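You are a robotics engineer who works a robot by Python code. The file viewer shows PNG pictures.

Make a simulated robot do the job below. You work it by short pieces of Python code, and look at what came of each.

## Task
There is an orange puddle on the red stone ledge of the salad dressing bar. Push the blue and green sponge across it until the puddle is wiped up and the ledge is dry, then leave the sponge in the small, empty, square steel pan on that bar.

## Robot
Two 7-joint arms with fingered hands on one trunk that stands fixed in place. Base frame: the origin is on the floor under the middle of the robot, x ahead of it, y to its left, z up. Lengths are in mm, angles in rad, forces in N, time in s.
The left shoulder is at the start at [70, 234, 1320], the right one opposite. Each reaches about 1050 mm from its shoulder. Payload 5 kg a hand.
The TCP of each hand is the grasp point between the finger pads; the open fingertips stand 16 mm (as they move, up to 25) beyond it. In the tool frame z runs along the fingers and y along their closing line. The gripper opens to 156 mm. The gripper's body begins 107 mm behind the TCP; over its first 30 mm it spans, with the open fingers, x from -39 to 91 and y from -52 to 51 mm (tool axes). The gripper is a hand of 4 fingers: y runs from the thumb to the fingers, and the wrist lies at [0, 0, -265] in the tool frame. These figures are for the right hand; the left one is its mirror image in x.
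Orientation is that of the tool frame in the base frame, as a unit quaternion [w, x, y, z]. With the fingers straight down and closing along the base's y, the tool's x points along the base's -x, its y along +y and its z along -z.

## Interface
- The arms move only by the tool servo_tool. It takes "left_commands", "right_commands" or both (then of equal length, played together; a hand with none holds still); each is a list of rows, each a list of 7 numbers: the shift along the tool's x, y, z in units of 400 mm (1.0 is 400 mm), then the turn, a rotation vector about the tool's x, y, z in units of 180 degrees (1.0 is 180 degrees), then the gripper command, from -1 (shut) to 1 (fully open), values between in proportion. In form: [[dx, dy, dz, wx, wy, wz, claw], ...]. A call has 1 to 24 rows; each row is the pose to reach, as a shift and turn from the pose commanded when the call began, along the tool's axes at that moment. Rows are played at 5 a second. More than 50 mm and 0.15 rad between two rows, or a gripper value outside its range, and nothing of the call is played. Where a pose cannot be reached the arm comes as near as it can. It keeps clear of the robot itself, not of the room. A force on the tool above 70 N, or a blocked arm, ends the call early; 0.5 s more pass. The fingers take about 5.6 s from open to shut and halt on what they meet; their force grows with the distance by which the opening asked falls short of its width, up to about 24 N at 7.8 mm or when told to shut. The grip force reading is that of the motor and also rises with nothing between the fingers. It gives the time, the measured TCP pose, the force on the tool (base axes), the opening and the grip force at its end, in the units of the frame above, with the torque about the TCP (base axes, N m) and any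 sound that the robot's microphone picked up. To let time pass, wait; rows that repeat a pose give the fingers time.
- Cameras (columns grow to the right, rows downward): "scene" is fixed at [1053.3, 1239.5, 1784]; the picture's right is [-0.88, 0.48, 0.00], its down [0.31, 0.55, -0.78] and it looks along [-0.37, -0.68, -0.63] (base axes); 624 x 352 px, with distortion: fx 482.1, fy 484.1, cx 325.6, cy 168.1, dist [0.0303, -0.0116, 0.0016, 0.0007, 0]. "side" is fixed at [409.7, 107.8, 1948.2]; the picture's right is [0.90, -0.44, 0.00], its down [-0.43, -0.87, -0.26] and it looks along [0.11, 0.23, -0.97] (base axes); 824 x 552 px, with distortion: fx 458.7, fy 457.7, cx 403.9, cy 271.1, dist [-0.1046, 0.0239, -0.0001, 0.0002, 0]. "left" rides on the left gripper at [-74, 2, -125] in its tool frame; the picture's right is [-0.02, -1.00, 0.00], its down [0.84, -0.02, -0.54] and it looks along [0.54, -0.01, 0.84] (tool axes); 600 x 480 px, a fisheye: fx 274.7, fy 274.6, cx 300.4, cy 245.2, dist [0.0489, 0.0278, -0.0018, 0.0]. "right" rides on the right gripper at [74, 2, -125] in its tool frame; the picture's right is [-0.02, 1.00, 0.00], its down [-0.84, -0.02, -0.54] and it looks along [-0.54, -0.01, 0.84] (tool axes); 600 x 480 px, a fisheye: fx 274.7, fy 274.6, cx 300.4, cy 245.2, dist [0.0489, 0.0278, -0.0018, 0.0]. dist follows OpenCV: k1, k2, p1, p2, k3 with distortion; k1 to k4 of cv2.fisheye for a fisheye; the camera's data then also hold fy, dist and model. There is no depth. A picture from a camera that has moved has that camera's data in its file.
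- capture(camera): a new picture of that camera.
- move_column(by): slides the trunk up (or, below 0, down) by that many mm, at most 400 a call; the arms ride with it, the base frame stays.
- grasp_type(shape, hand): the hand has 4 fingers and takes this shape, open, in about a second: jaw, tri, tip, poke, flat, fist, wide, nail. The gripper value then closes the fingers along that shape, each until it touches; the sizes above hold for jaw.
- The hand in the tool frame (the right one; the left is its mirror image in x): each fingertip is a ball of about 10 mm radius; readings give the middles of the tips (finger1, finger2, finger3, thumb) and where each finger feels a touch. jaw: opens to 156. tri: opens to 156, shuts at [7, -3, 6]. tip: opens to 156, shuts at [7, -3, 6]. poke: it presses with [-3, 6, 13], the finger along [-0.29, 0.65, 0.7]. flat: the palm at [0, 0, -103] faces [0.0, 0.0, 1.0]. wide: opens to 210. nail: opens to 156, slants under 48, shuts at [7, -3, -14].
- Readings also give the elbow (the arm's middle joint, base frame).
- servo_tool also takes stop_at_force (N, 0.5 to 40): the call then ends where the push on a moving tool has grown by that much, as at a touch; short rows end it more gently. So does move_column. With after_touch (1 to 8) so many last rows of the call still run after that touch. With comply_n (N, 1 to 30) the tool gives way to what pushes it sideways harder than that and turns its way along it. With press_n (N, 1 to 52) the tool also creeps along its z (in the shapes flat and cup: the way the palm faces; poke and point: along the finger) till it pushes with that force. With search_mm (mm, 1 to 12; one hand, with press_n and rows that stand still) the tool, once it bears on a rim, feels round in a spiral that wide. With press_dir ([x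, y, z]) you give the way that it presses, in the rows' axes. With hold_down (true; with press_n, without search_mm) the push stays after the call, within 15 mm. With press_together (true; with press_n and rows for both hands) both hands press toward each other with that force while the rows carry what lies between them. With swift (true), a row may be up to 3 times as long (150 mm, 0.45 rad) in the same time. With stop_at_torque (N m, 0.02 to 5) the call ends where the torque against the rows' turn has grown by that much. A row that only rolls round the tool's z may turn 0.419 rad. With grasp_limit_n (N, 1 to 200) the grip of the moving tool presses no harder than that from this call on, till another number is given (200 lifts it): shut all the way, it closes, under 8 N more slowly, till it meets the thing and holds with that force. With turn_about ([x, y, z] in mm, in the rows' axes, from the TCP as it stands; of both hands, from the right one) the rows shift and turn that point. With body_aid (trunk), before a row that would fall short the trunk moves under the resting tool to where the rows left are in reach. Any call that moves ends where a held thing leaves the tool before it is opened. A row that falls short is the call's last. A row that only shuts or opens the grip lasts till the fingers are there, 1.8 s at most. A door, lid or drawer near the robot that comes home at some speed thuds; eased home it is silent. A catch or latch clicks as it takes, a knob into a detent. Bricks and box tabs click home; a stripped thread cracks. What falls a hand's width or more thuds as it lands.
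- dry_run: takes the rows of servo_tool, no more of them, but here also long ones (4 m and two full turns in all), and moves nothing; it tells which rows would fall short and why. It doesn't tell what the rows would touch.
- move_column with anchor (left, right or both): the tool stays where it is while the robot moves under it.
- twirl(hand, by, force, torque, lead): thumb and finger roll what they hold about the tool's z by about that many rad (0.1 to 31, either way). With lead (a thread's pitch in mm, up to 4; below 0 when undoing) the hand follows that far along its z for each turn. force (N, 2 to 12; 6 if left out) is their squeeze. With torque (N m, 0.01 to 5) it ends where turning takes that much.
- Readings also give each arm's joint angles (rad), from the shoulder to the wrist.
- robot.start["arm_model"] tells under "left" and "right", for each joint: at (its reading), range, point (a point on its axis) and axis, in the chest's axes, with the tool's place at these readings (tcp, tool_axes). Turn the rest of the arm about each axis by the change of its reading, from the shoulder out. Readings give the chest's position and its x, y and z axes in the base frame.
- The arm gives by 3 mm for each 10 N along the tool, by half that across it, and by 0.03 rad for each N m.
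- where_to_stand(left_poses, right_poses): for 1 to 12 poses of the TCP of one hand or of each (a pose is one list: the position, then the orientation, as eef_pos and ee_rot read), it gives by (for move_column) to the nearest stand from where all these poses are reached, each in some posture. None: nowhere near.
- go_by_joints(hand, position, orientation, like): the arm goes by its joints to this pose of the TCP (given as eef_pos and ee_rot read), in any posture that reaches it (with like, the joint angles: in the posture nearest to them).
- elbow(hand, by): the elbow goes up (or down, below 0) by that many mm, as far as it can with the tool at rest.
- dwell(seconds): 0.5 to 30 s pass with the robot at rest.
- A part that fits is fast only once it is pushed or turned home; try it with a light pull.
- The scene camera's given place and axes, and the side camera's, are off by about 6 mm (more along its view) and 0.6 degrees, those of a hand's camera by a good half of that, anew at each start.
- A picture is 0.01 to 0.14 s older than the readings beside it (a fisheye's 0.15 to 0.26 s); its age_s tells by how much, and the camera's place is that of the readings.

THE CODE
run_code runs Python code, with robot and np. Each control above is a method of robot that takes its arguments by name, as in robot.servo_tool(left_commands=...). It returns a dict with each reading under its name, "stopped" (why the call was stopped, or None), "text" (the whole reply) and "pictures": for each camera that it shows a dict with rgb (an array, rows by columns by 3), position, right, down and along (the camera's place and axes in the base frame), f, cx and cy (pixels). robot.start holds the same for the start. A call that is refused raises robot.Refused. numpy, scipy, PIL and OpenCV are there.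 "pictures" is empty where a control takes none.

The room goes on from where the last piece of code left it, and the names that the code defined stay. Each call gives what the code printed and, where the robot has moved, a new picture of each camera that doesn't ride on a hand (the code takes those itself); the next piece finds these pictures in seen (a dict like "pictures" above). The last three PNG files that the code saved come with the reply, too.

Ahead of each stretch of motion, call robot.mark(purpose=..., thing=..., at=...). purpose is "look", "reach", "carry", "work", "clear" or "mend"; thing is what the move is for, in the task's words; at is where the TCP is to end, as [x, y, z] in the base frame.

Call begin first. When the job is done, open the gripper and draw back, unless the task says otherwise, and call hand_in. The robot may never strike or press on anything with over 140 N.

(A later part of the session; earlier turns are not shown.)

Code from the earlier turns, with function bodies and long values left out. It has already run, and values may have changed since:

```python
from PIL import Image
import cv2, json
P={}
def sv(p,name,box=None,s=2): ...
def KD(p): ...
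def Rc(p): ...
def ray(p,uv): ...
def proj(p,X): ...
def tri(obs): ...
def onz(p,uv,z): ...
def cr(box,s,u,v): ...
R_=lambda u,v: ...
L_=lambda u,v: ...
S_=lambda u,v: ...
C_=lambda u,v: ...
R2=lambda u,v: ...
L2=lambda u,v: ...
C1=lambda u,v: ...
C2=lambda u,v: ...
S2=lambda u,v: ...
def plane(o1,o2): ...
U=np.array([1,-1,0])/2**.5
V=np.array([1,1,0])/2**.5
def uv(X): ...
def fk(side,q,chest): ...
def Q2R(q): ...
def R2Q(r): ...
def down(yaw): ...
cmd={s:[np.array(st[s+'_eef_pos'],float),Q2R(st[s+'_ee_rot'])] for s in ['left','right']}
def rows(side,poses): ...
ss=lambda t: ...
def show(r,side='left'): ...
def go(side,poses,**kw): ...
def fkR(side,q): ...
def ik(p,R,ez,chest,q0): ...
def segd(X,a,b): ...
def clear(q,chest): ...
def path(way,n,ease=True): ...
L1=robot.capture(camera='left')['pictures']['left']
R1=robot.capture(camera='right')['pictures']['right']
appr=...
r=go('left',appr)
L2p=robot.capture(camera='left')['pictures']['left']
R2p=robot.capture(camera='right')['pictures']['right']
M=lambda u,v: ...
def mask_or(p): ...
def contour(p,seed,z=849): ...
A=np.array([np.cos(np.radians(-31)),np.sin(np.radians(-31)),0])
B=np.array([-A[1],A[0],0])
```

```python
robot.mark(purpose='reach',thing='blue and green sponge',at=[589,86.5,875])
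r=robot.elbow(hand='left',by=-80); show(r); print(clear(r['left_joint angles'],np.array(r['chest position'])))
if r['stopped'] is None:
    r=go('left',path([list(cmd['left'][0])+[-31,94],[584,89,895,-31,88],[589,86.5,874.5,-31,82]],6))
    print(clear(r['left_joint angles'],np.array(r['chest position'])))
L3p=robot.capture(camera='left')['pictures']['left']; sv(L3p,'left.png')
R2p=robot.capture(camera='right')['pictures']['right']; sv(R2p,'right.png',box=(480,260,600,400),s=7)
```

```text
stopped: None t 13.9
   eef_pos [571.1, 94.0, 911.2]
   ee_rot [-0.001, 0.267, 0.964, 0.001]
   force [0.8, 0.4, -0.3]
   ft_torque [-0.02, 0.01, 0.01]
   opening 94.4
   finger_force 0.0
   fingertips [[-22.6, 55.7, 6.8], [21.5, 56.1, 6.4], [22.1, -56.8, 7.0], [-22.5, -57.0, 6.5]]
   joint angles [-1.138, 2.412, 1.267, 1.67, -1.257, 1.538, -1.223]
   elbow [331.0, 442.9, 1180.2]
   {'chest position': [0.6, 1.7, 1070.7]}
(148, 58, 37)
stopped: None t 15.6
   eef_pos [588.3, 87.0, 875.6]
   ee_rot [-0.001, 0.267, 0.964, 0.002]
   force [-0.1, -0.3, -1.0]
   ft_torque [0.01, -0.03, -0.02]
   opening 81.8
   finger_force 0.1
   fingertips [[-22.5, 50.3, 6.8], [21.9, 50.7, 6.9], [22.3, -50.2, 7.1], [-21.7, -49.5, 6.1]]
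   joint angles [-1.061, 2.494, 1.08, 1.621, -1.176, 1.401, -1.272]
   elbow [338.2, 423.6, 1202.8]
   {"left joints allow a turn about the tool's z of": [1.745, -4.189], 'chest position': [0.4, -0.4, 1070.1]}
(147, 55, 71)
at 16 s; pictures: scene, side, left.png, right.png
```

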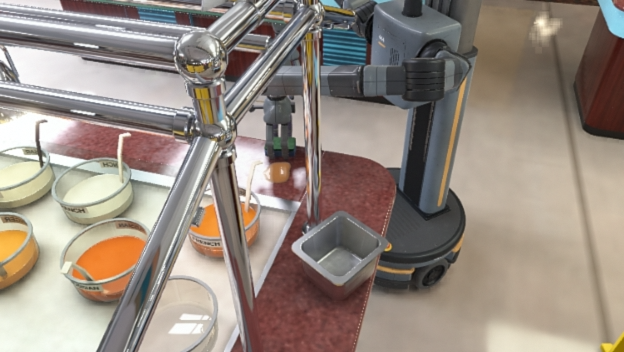

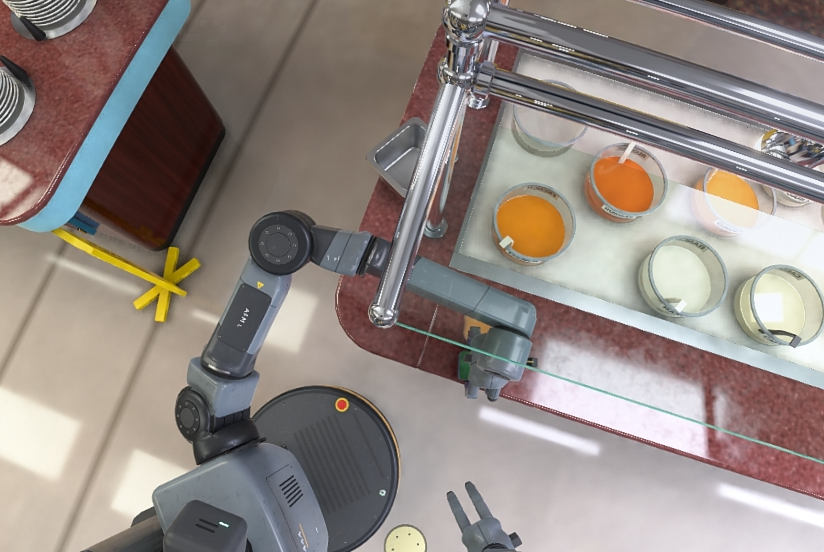

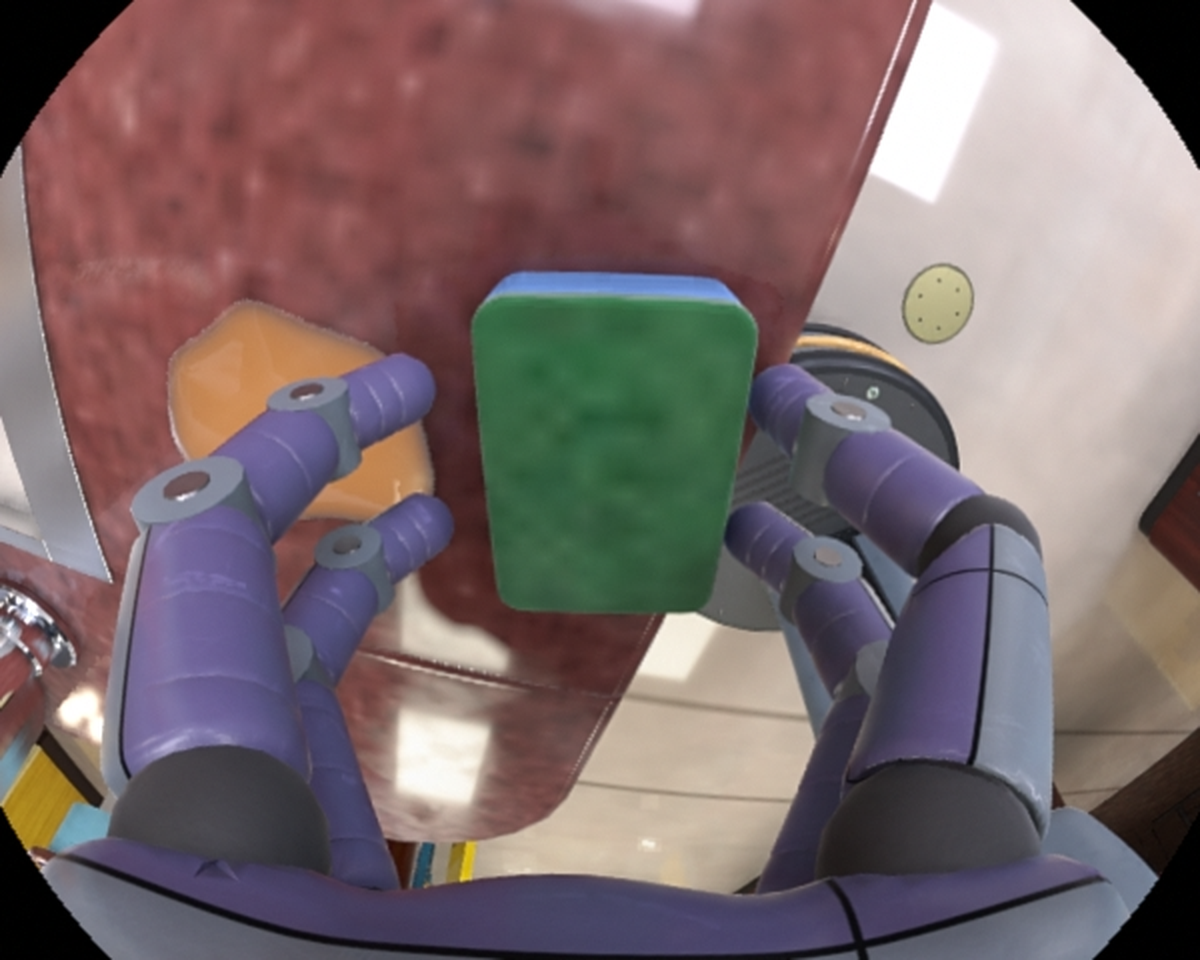

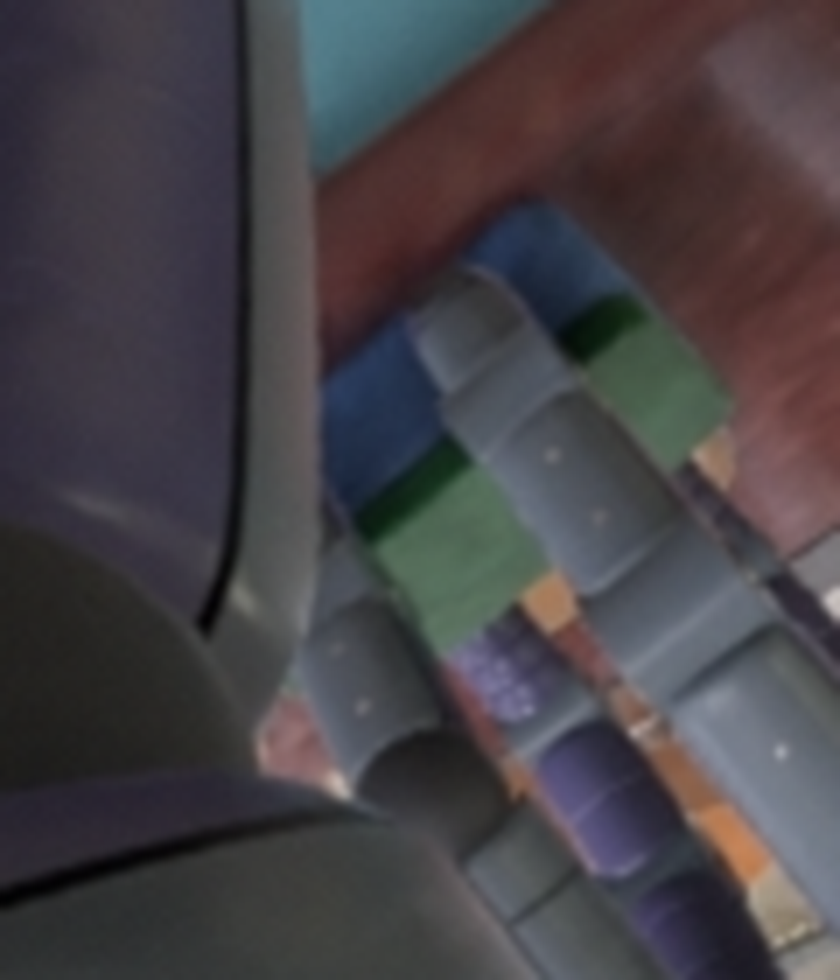

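```python
pg=cmd['left'][0]-3*B
r=go('left',[(pg,down(-31),0.0),(pg,down(-31),-1),(pg,down(-31),-1)],grasp_limit_n=16)
print(r['text'])
L4p=robot.capture(camera='left')['pictures']['left']; sv(L4p,'left.png')
```

```text
stopped: None t 18.6
   eef_pos [588.3, 84.4, 876.0]
   ee_rot [-0.001, 0.267, 0.964, 0.002]
   force [0.0, -0.3, 1.3]
   ft_torque [-0.02, 0.04, -0.01]
   opening 30.5
   finger_force 16.0
   fingertips [[-21.6, 19.7, 3.5], [22.1, 19.7, 3.8], [21.9, -21.2, 4.4], [-22.1, -20.6, 5.1]]
   joint angles [-1.061, 2.498, 1.08, 1.625, -1.176, 1.398, -1.265]
   elbow [338.6, 421.2, 1204.1]
   {'left_mean force': [-0.15, 0.0, 0.5], 'right_mean force': [0.26, -0.18, 0.0], "left joints allow a turn about the tool's z of": [1.745, -4.189], 'chest position': [0.3, -0.5, 1070.1]}
t: 18.6
left_eef_pos: [588.3, 84.4, 876.0]
left_ee_rot: [-0.001, 0.267, 0.964, 0.002]
left_force: [0.0, -0.3, 1.3]
left_mean force: [-0.15, 0.0, 0.5]
left_ft_torque: [-0.02, 0.04, -0.01]
left_opening: 30.5
left_finger_force: 16.0
left_shape: jaw
left_fingertips: [[-21.6, 19.7, 3.5], [22.1, 19.7, 3.8], [21.9, -21.2, 4.4], [-22.1, -20.6, 5.1]]
left_joint angles: [-1.061, 2.498, 1.08, 1.625, -1.176, 1.398, -1.265]
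left_elbow: [338.6, 421.2, 1204.1]
right_eef_pos: [422.5, -221.2, 902.3]
right_ee_rot: [-0.001, 0.0, 1.0, 0.001]
right_force: [0.2, 0.0, 0.6]
right_mean force: [0.26, -0.18, 0.0]
right_ft_torque: [0.03, 0.0, 0.0]
right_opening: 156.0
right_finger_force: 0.0
right_shape: jaw
right_fingertips: [[21.9, 86.7, 6.1], [-22.1, 85.9, 5.4], [-22.0, -86.6, 5.6], [22.8, -87.2, 5.5]]
right_joint angles: [2.887, 1.138, -2.559, 2.508, 2.058, -1.403, -0.494]
right_elbow: [137.5, -543.2, 1222.1]
left joints allow a turn about the tool's z of: [1.745, -4.189]
trunk travel left (down, up): [-455.0, 485.0]
chest position: [0.3, -0.5, 1070.1]
chest axes: [[1.0, 0.0, -0.0001], [0.0, 1.0, 0.0001], [0.0001, -0.0001, 1.0]]
at 19 s; pictures: scene, side, left.png
```

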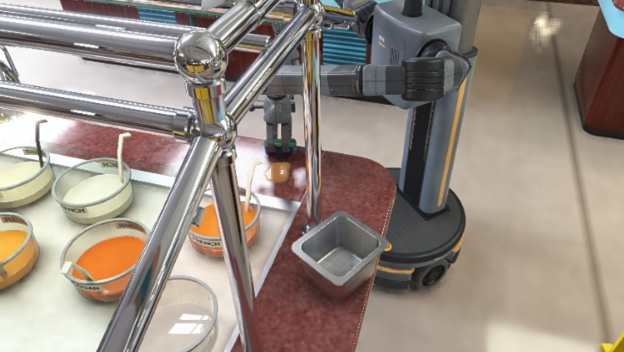

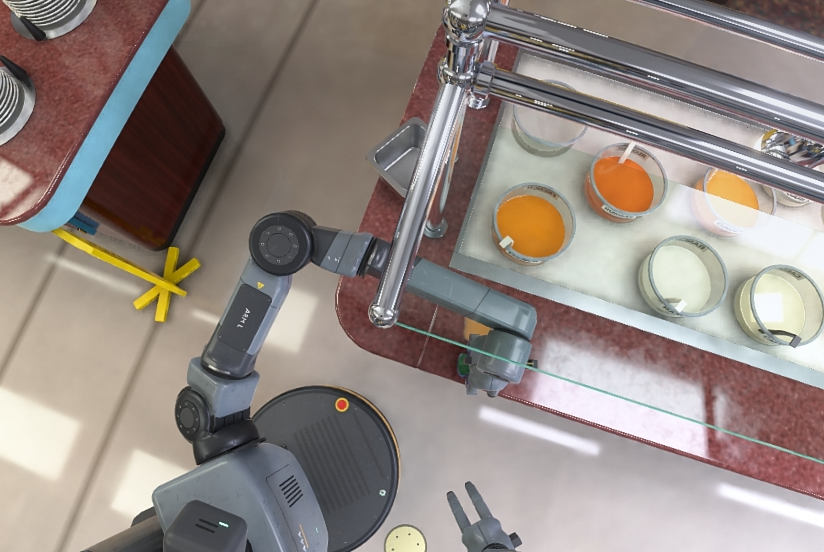

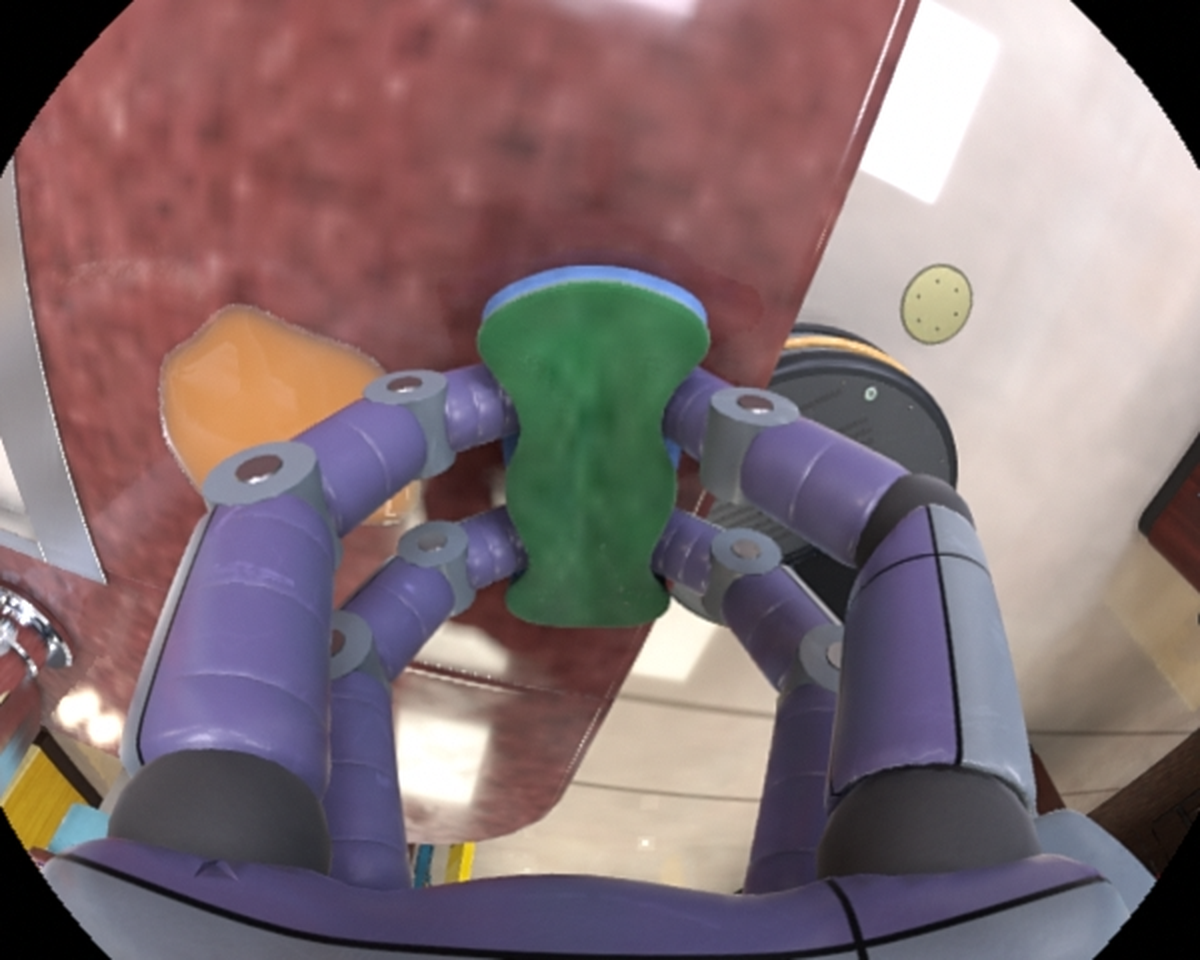

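```python
AB=lambda a,b,z:a*A+b*B+np.array([0,0,z])
robot.mark(purpose='work',thing='orange puddle',at=[float(x) for x in AB(464,530,873)])
r=go('left',[(pg,down(-31),-1)]*4,grasp_limit_n=8,press_n=4)
L4p=robot.capture(camera='left')['pictures']['left']; sv(L4p,'left.png')
R2p=robot.capture(camera='right')['pictures']['right']; sv(R2p,'right.png',box=(480,260,600,400),s=7)
```

```text
stopped: None t 19.9
   eef_pos [588.5, 83.3, 874.1]
   ee_rot [0.0, 0.267, 0.964, 0.002]
   force [-0.3, 0.2, 2.5]
   ft_torque [0.04, 0.03, -0.02]
   opening 27.9
   finger_force 7.9
   fingertips [[-22.4, 22.1, 6.5], [21.4, 22.6, 5.4], [21.8, -21.5, 6.3], [-21.8, -22.1, 6.4]]
   joint angles [-1.063, 2.499, 1.079, 1.625, -1.176, 1.396, -1.264]
   elbow [338.6, 421.2, 1204.1]
   {'left_mean force': [-0.19, 0.11, 2.53], 'right_mean force': [-0.01, 0.05, 0.07], "left joints allow a turn about the tool's z of": [1.745, -4.189], 'chest position': [0.2, -0.5, 1070.1]}
at 20 s; pictures: scene, side, left.png, right.png
```

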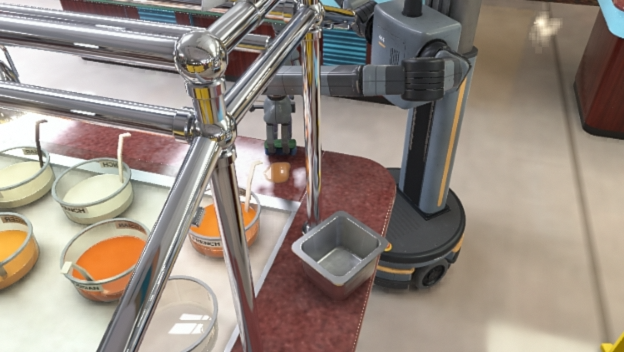

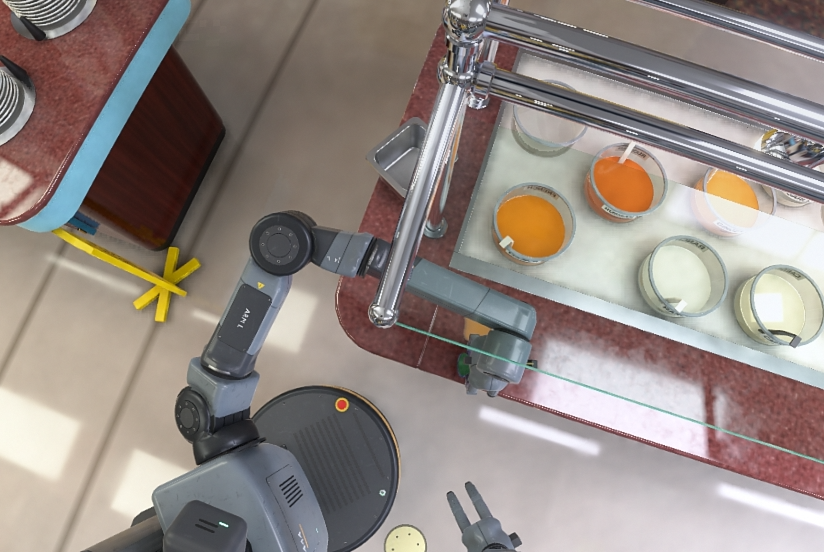

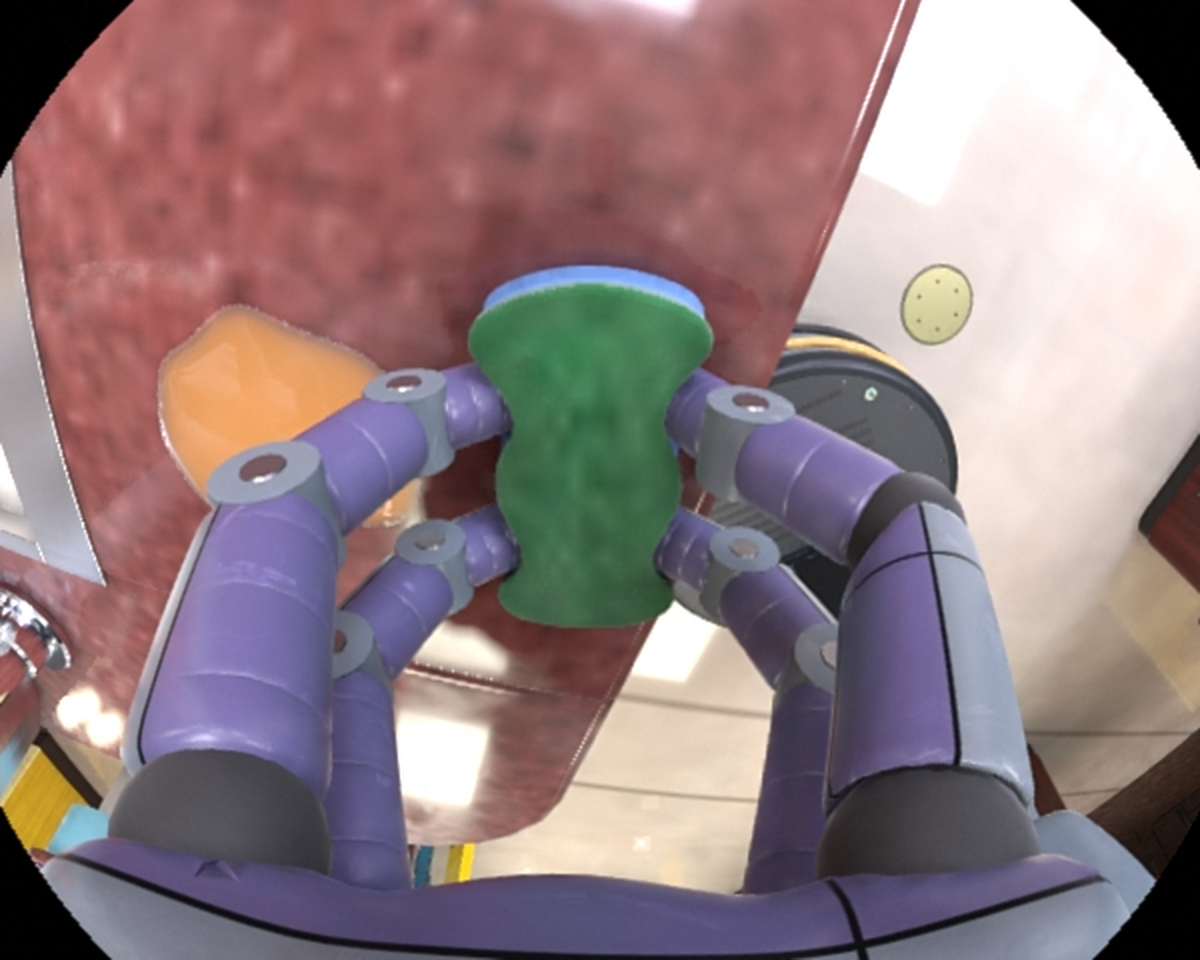

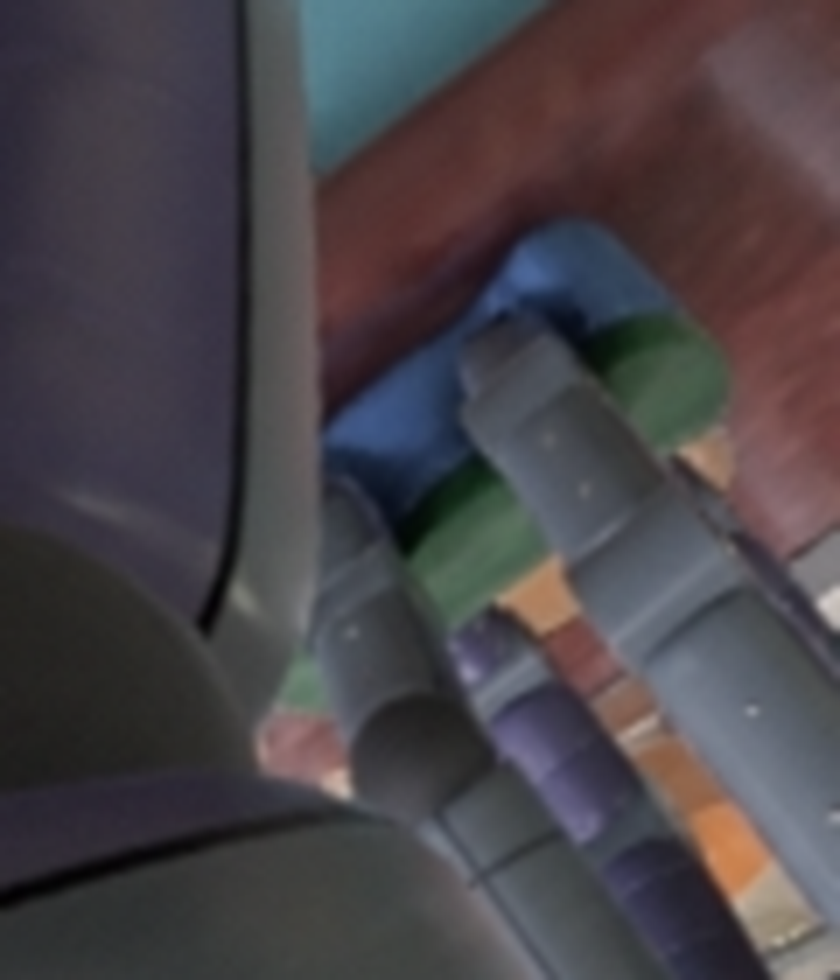

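```python
z=cmd['left'][0][2]
w=path([list(cmd['left'][0])+[-31,0],list(AB(464,410,z))+[-31,0],list(AB(464,532,z))+[-31,0]],24,ease=False)
r=go('left',w,press_n=4)
print(clear(r['left_joint angles'],np.array(r['chest position'])))
L5p=robot.capture(camera='left')['pictures']['left']; sv(L5p,'left.png')
sv(robot.capture(camera='scene')['pictures']['scene'],'c.png',box=(220,110,340,230),s=7)
sv(robot.capture(camera='side')['pictures']['side'],'s.png',box=(420,240,560,400),s=6)
```

```text
stopped: None t 25.1
   eef_pos [670.7, 217.3, 873.0]
   ee_rot [0.0, 0.268, 0.963, -0.001]
   force [-1.6, -1.9, 2.8]
   ft_torque [-0.04, 0.04, 0.01]
   opening 26.8
   finger_force 8.1
   fingertips [[-22.4, 22.1, 6.5], [21.7, 21.4, 5.7], [21.3, -23.2, 5.7], [-21.3, -23.0, 7.0]]
   joint angles [-1.073, 2.396, 0.986, 1.384, -1.169, 1.424, -1.611]
   elbow [322.2, 454.2, 1186.9]
   {"left joints allow a turn about the tool's z of": [1.396, -4.712], 'chest position': [0.0, -0.7, 1070.0]}
(57, 106, 121)
at 25 s; pictures: scene, side, left.png, c.png, s.png
```

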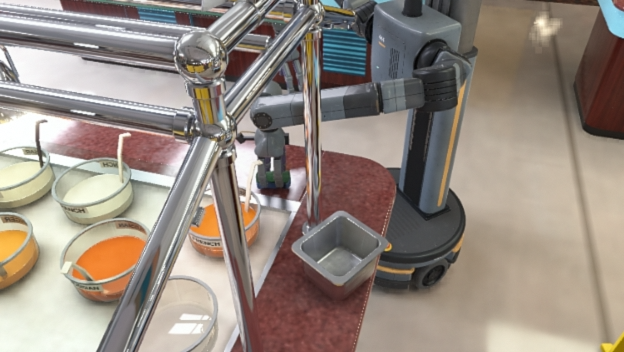

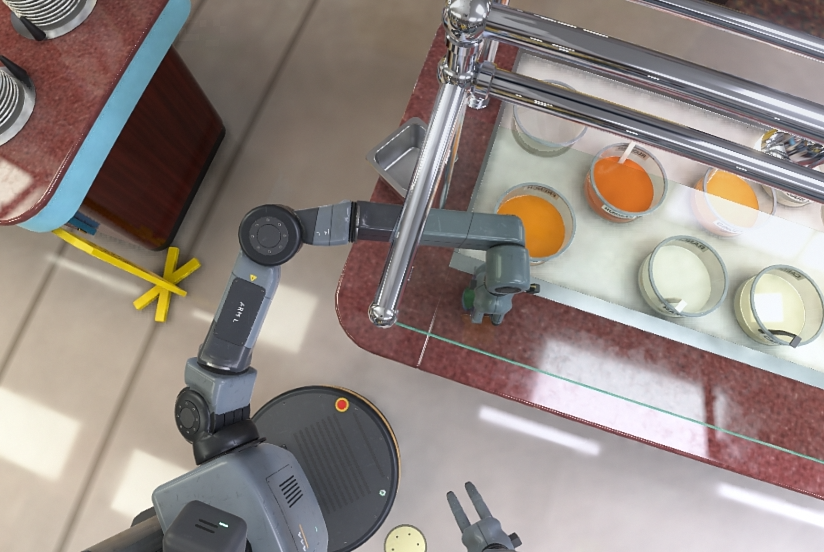

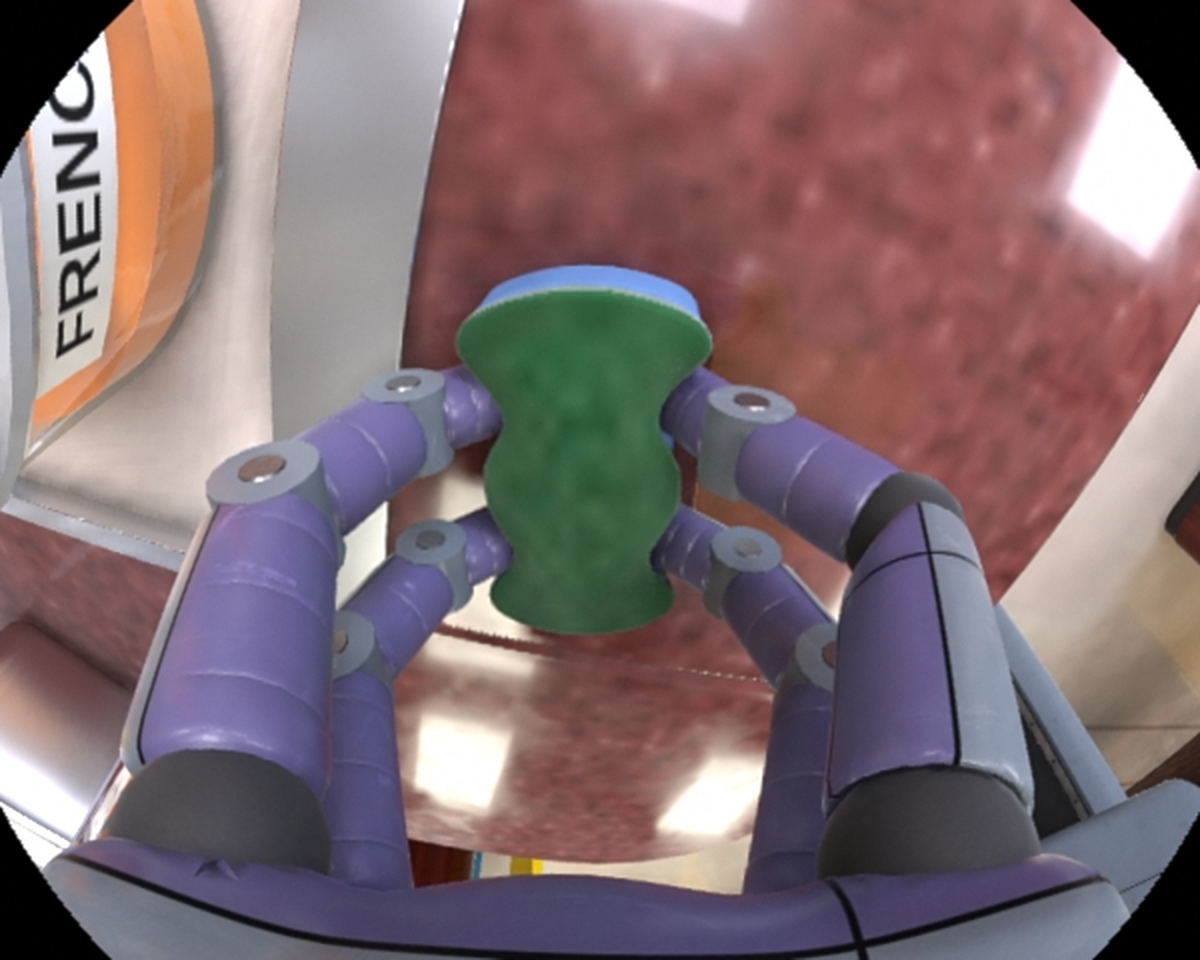

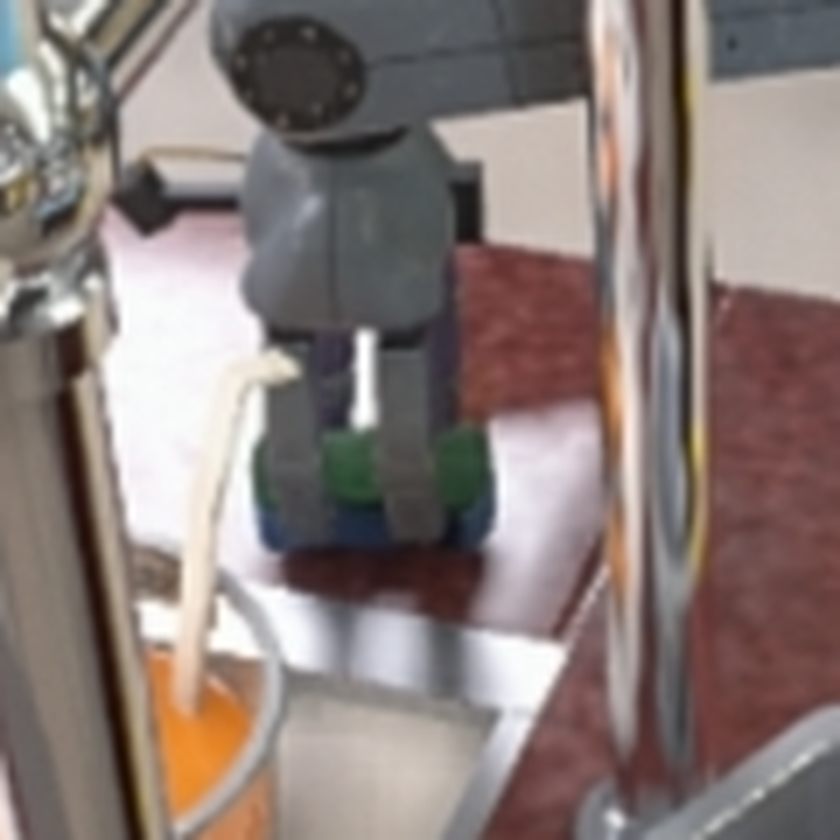

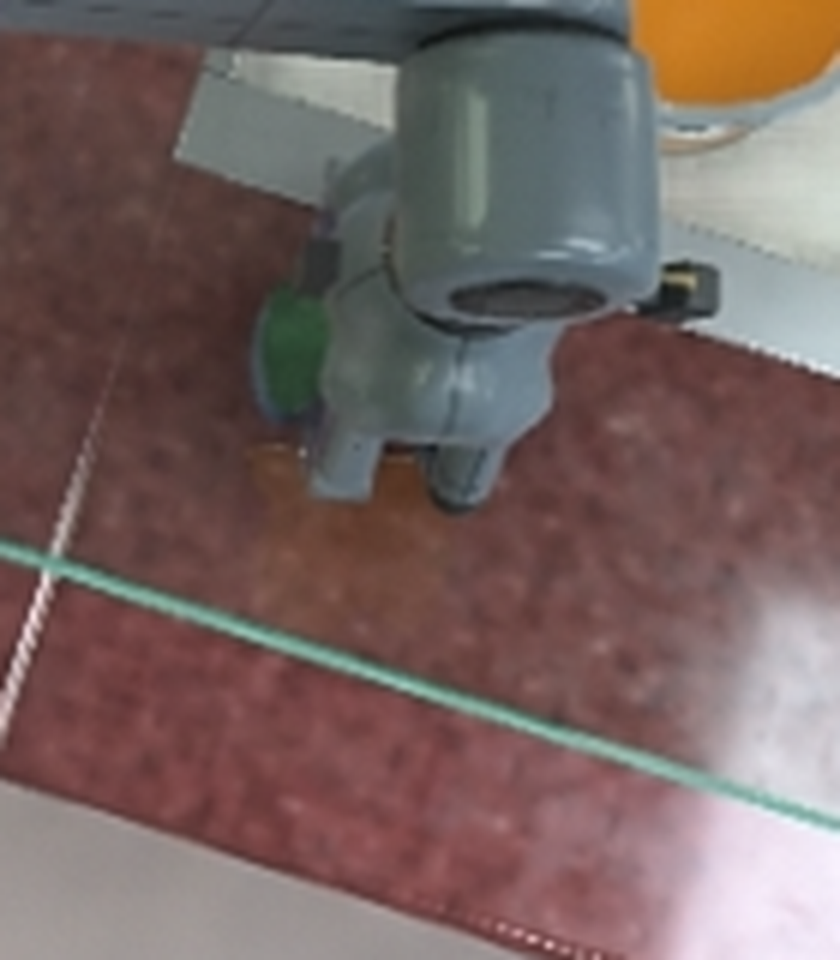

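```python
def ortho(p,a=(340,590),b=(330,630),s=3,z=851):
    aa,bb=np.meshgrid(np.arange(a[0],a[1],1/s),np.arange(b[1],b[0],-1/s))
    X=aa.reshape(-1,1)*A+bb.reshape(-1,1)*B+[0,0,z]
    q=proj(p,X).reshape(aa.shape+(2,)).astype(np.float32)
    im=cv2.remap(p['rgb'].astype(np.uint8),q[...,0],q[...,1],cv2.INTER_CUBIC)
    for x in range(350,a[1],50): cv2.putText(im,'|%d'%x,(int((x-a[0])*s),14),0,0.5,(255,255,0))
    for y in range(350,b[1],50): cv2.putText(im,'_%d'%y,(0,int((b[1]-y)*s)),0,0.5,(255,255,0))
    return im
def cap(c,n=1):
    ps=[robot.capture(camera=c)['pictures'][c] for _ in range(n)]
    p=dict(ps[-1]); p['rgb']=np.mean([x['rgb'].astype(float) for x in ps],0); return p
S5=cap('side',3)
z=cmd['left'][0][2]-0.7
robot.mark(purpose='work',thing='orange puddle',at=[float(x) for x in AB(462,392,z)])
w=path([list(cmd['left'][0])+[-31,0],list(AB(462,392,cmd['left'][0][2]))+[-31,0]],24,ease=False)
r=go('left',w,press_n=5.5)
print(clear(r['left_joint angles'],np.array(r['chest position'])))
L6p=cap('left',3); sv(L6p,'left.png'); S6=cap('side',3)
Image.fromarray(np.hstack([ortho(L2p),ortho(L6p)])).save('o.png')
sv(cap('scene',3),'c.png',box=(220,110,340,230),s=7)
```

```text
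stopped: None t 30.3
   eef_pos [600.9, 99.3, 870.0]
   ee_rot [0.001, 0.267, 0.964, 0.002]
   force [1.6, 2.4, 5.8]
   ft_torque [0.06, -0.06, 0.03]
   opening 26.4
   finger_force 7.8
   fingertips [[-22.3, 22.8, 7.0], [22.1, 23.7, 6.4], [21.9, -22.0, 5.6], [-21.8, -21.8, 6.1]]
   joint angles [-1.011, 2.508, 0.99, 1.604, -1.131, 1.353, -1.321]
   elbow [332.4, 418.9, 1212.8]
   {"left joints allow a turn about the tool's z of": [1.571, -4.363], 'chest position': [0.1, -0.4, 1070.1]}
(147, 50, 71)
at 30 s; pictures: scene, side, left.png, o.png, c.png
```

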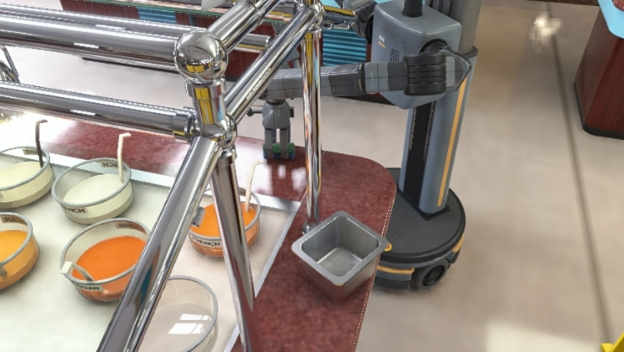

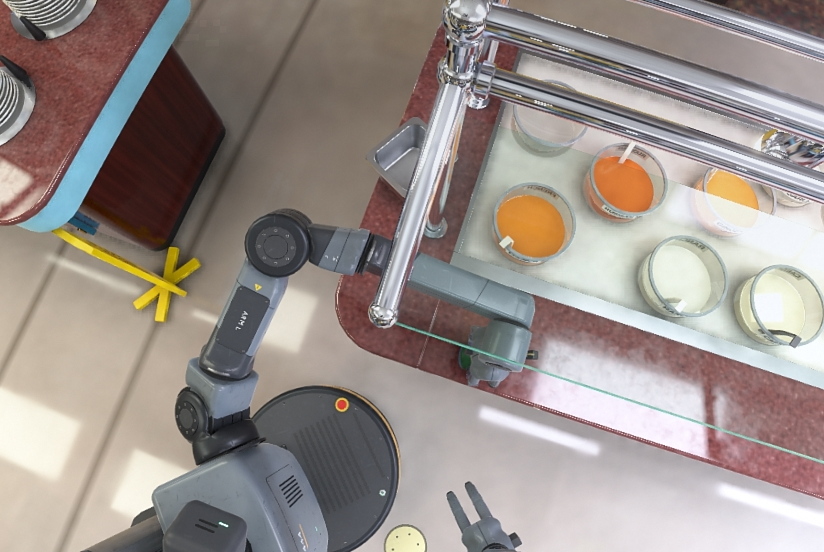

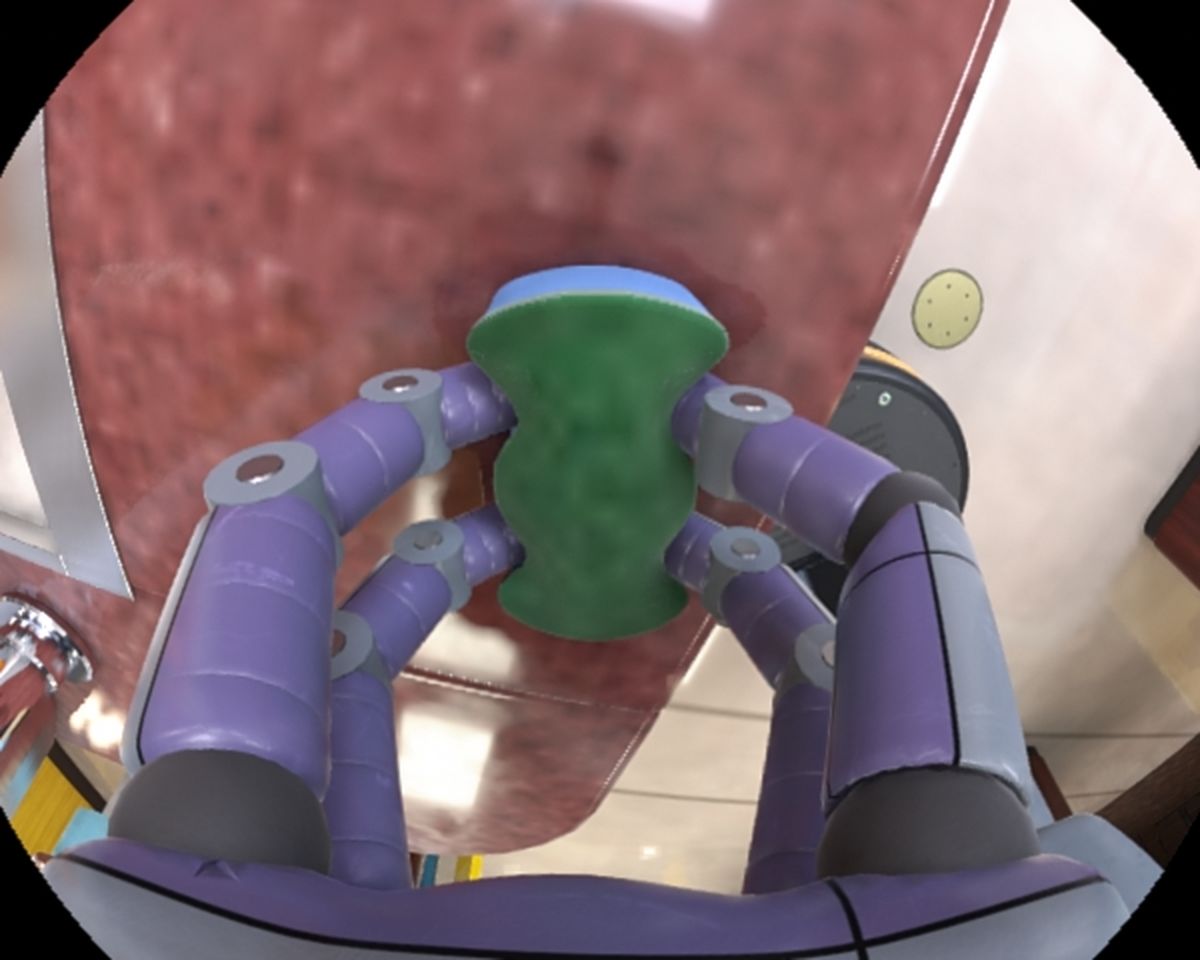

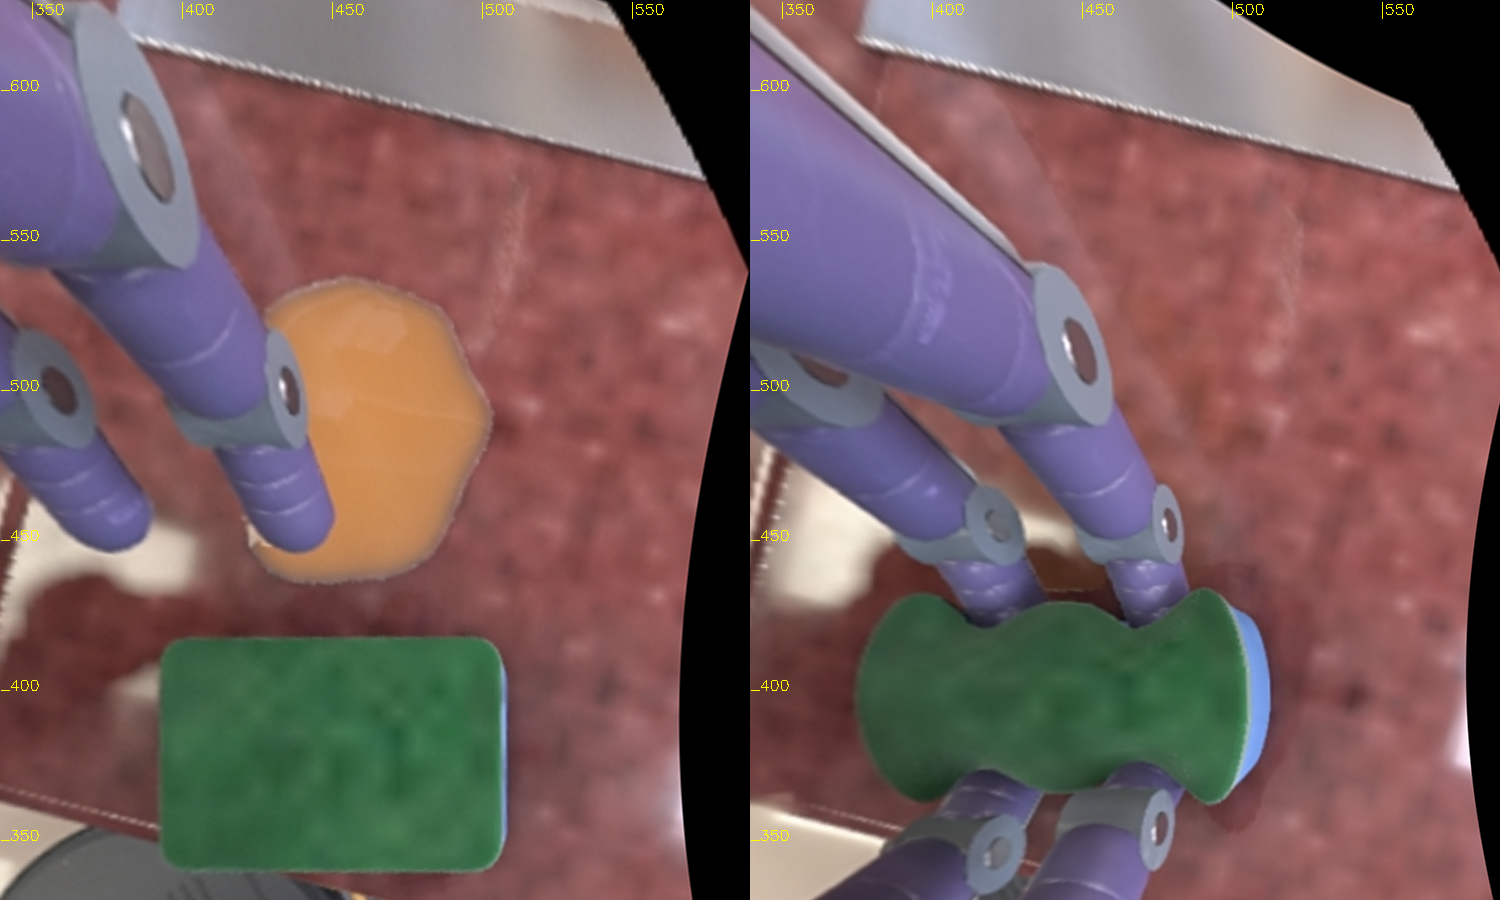

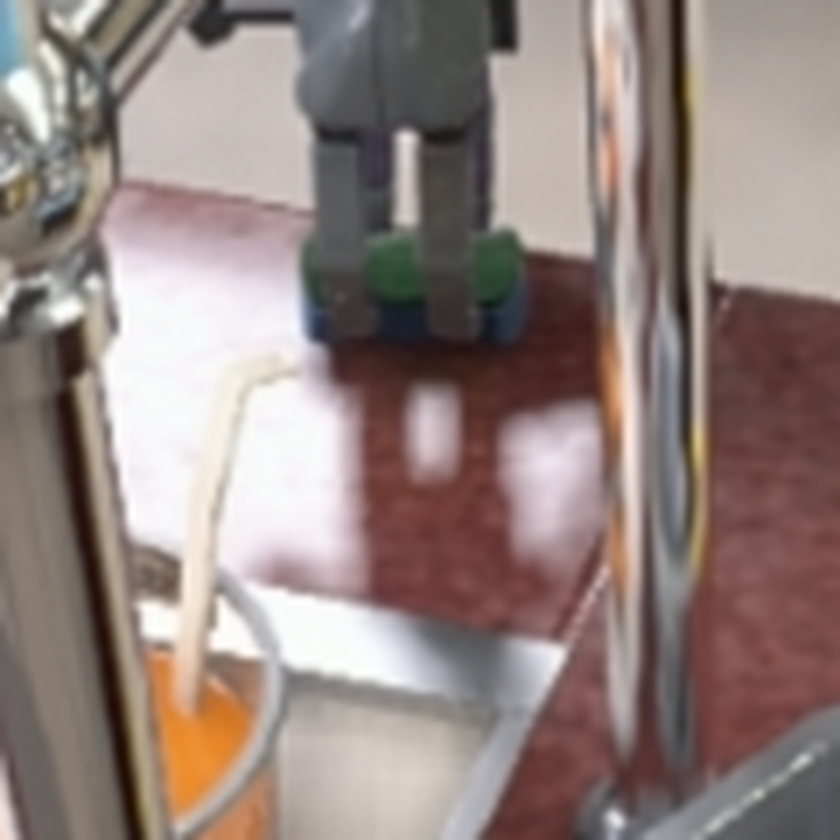

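```python
def stroke(pts,n=22,f=5):
    z=cmd['left'][0][2]
    robot.mark(purpose='work',thing='orange puddle',at=[float(x) for x in AB(*pts[-1],z)])
    w=path([list(cmd['left'][0])+[-31,0]]+[list(AB(a,b,z))+[-31,0] for a,b in pts],n,ease=False)
    r=go('left',w,press_n=f); print(clear(r['left_joint angles'],np.array(r['chest position']))); return r
r=stroke([(461,544)],24)
L7p=cap('left',3); sv(L7p,'left.png'); S7=cap('side',3)
Image.fromarray(np.hstack([ortho(L5p),ortho(L7p)])).save('o.png')
Image.fromarray(np.hstack([ortho(S5),ortho(S7)])).save('o2.png')
```

```text
stopped: None t 35.5
   eef_pos [672.1, 226.7, 872.8]
   ee_rot [0.001, 0.268, 0.963, -0.002]
   force [-0.4, -2.7, 4.5]
   ft_torque [-0.06, 0.04, -0.02]
   opening 26.4
   finger_force 8.0
   fingertips [[-22.3, 22.8, 7.0], [22.1, 23.7, 6.4], [22.1, -23.5, 5.8], [-21.8, -21.8, 6.1]]
   joint angles [-1.023, 2.403, 0.906, 1.386, -1.124, 1.393, -1.642]
   elbow [316.6, 451.9, 1196.2]
   {"left joints allow a turn about the tool's z of": [1.396, -4.712], 'chest position': [-0.1, -0.6, 1070.1]}
(52, 103, 119)
at 36 s; pictures: scene, side, left.png, o.png, o2.png
```

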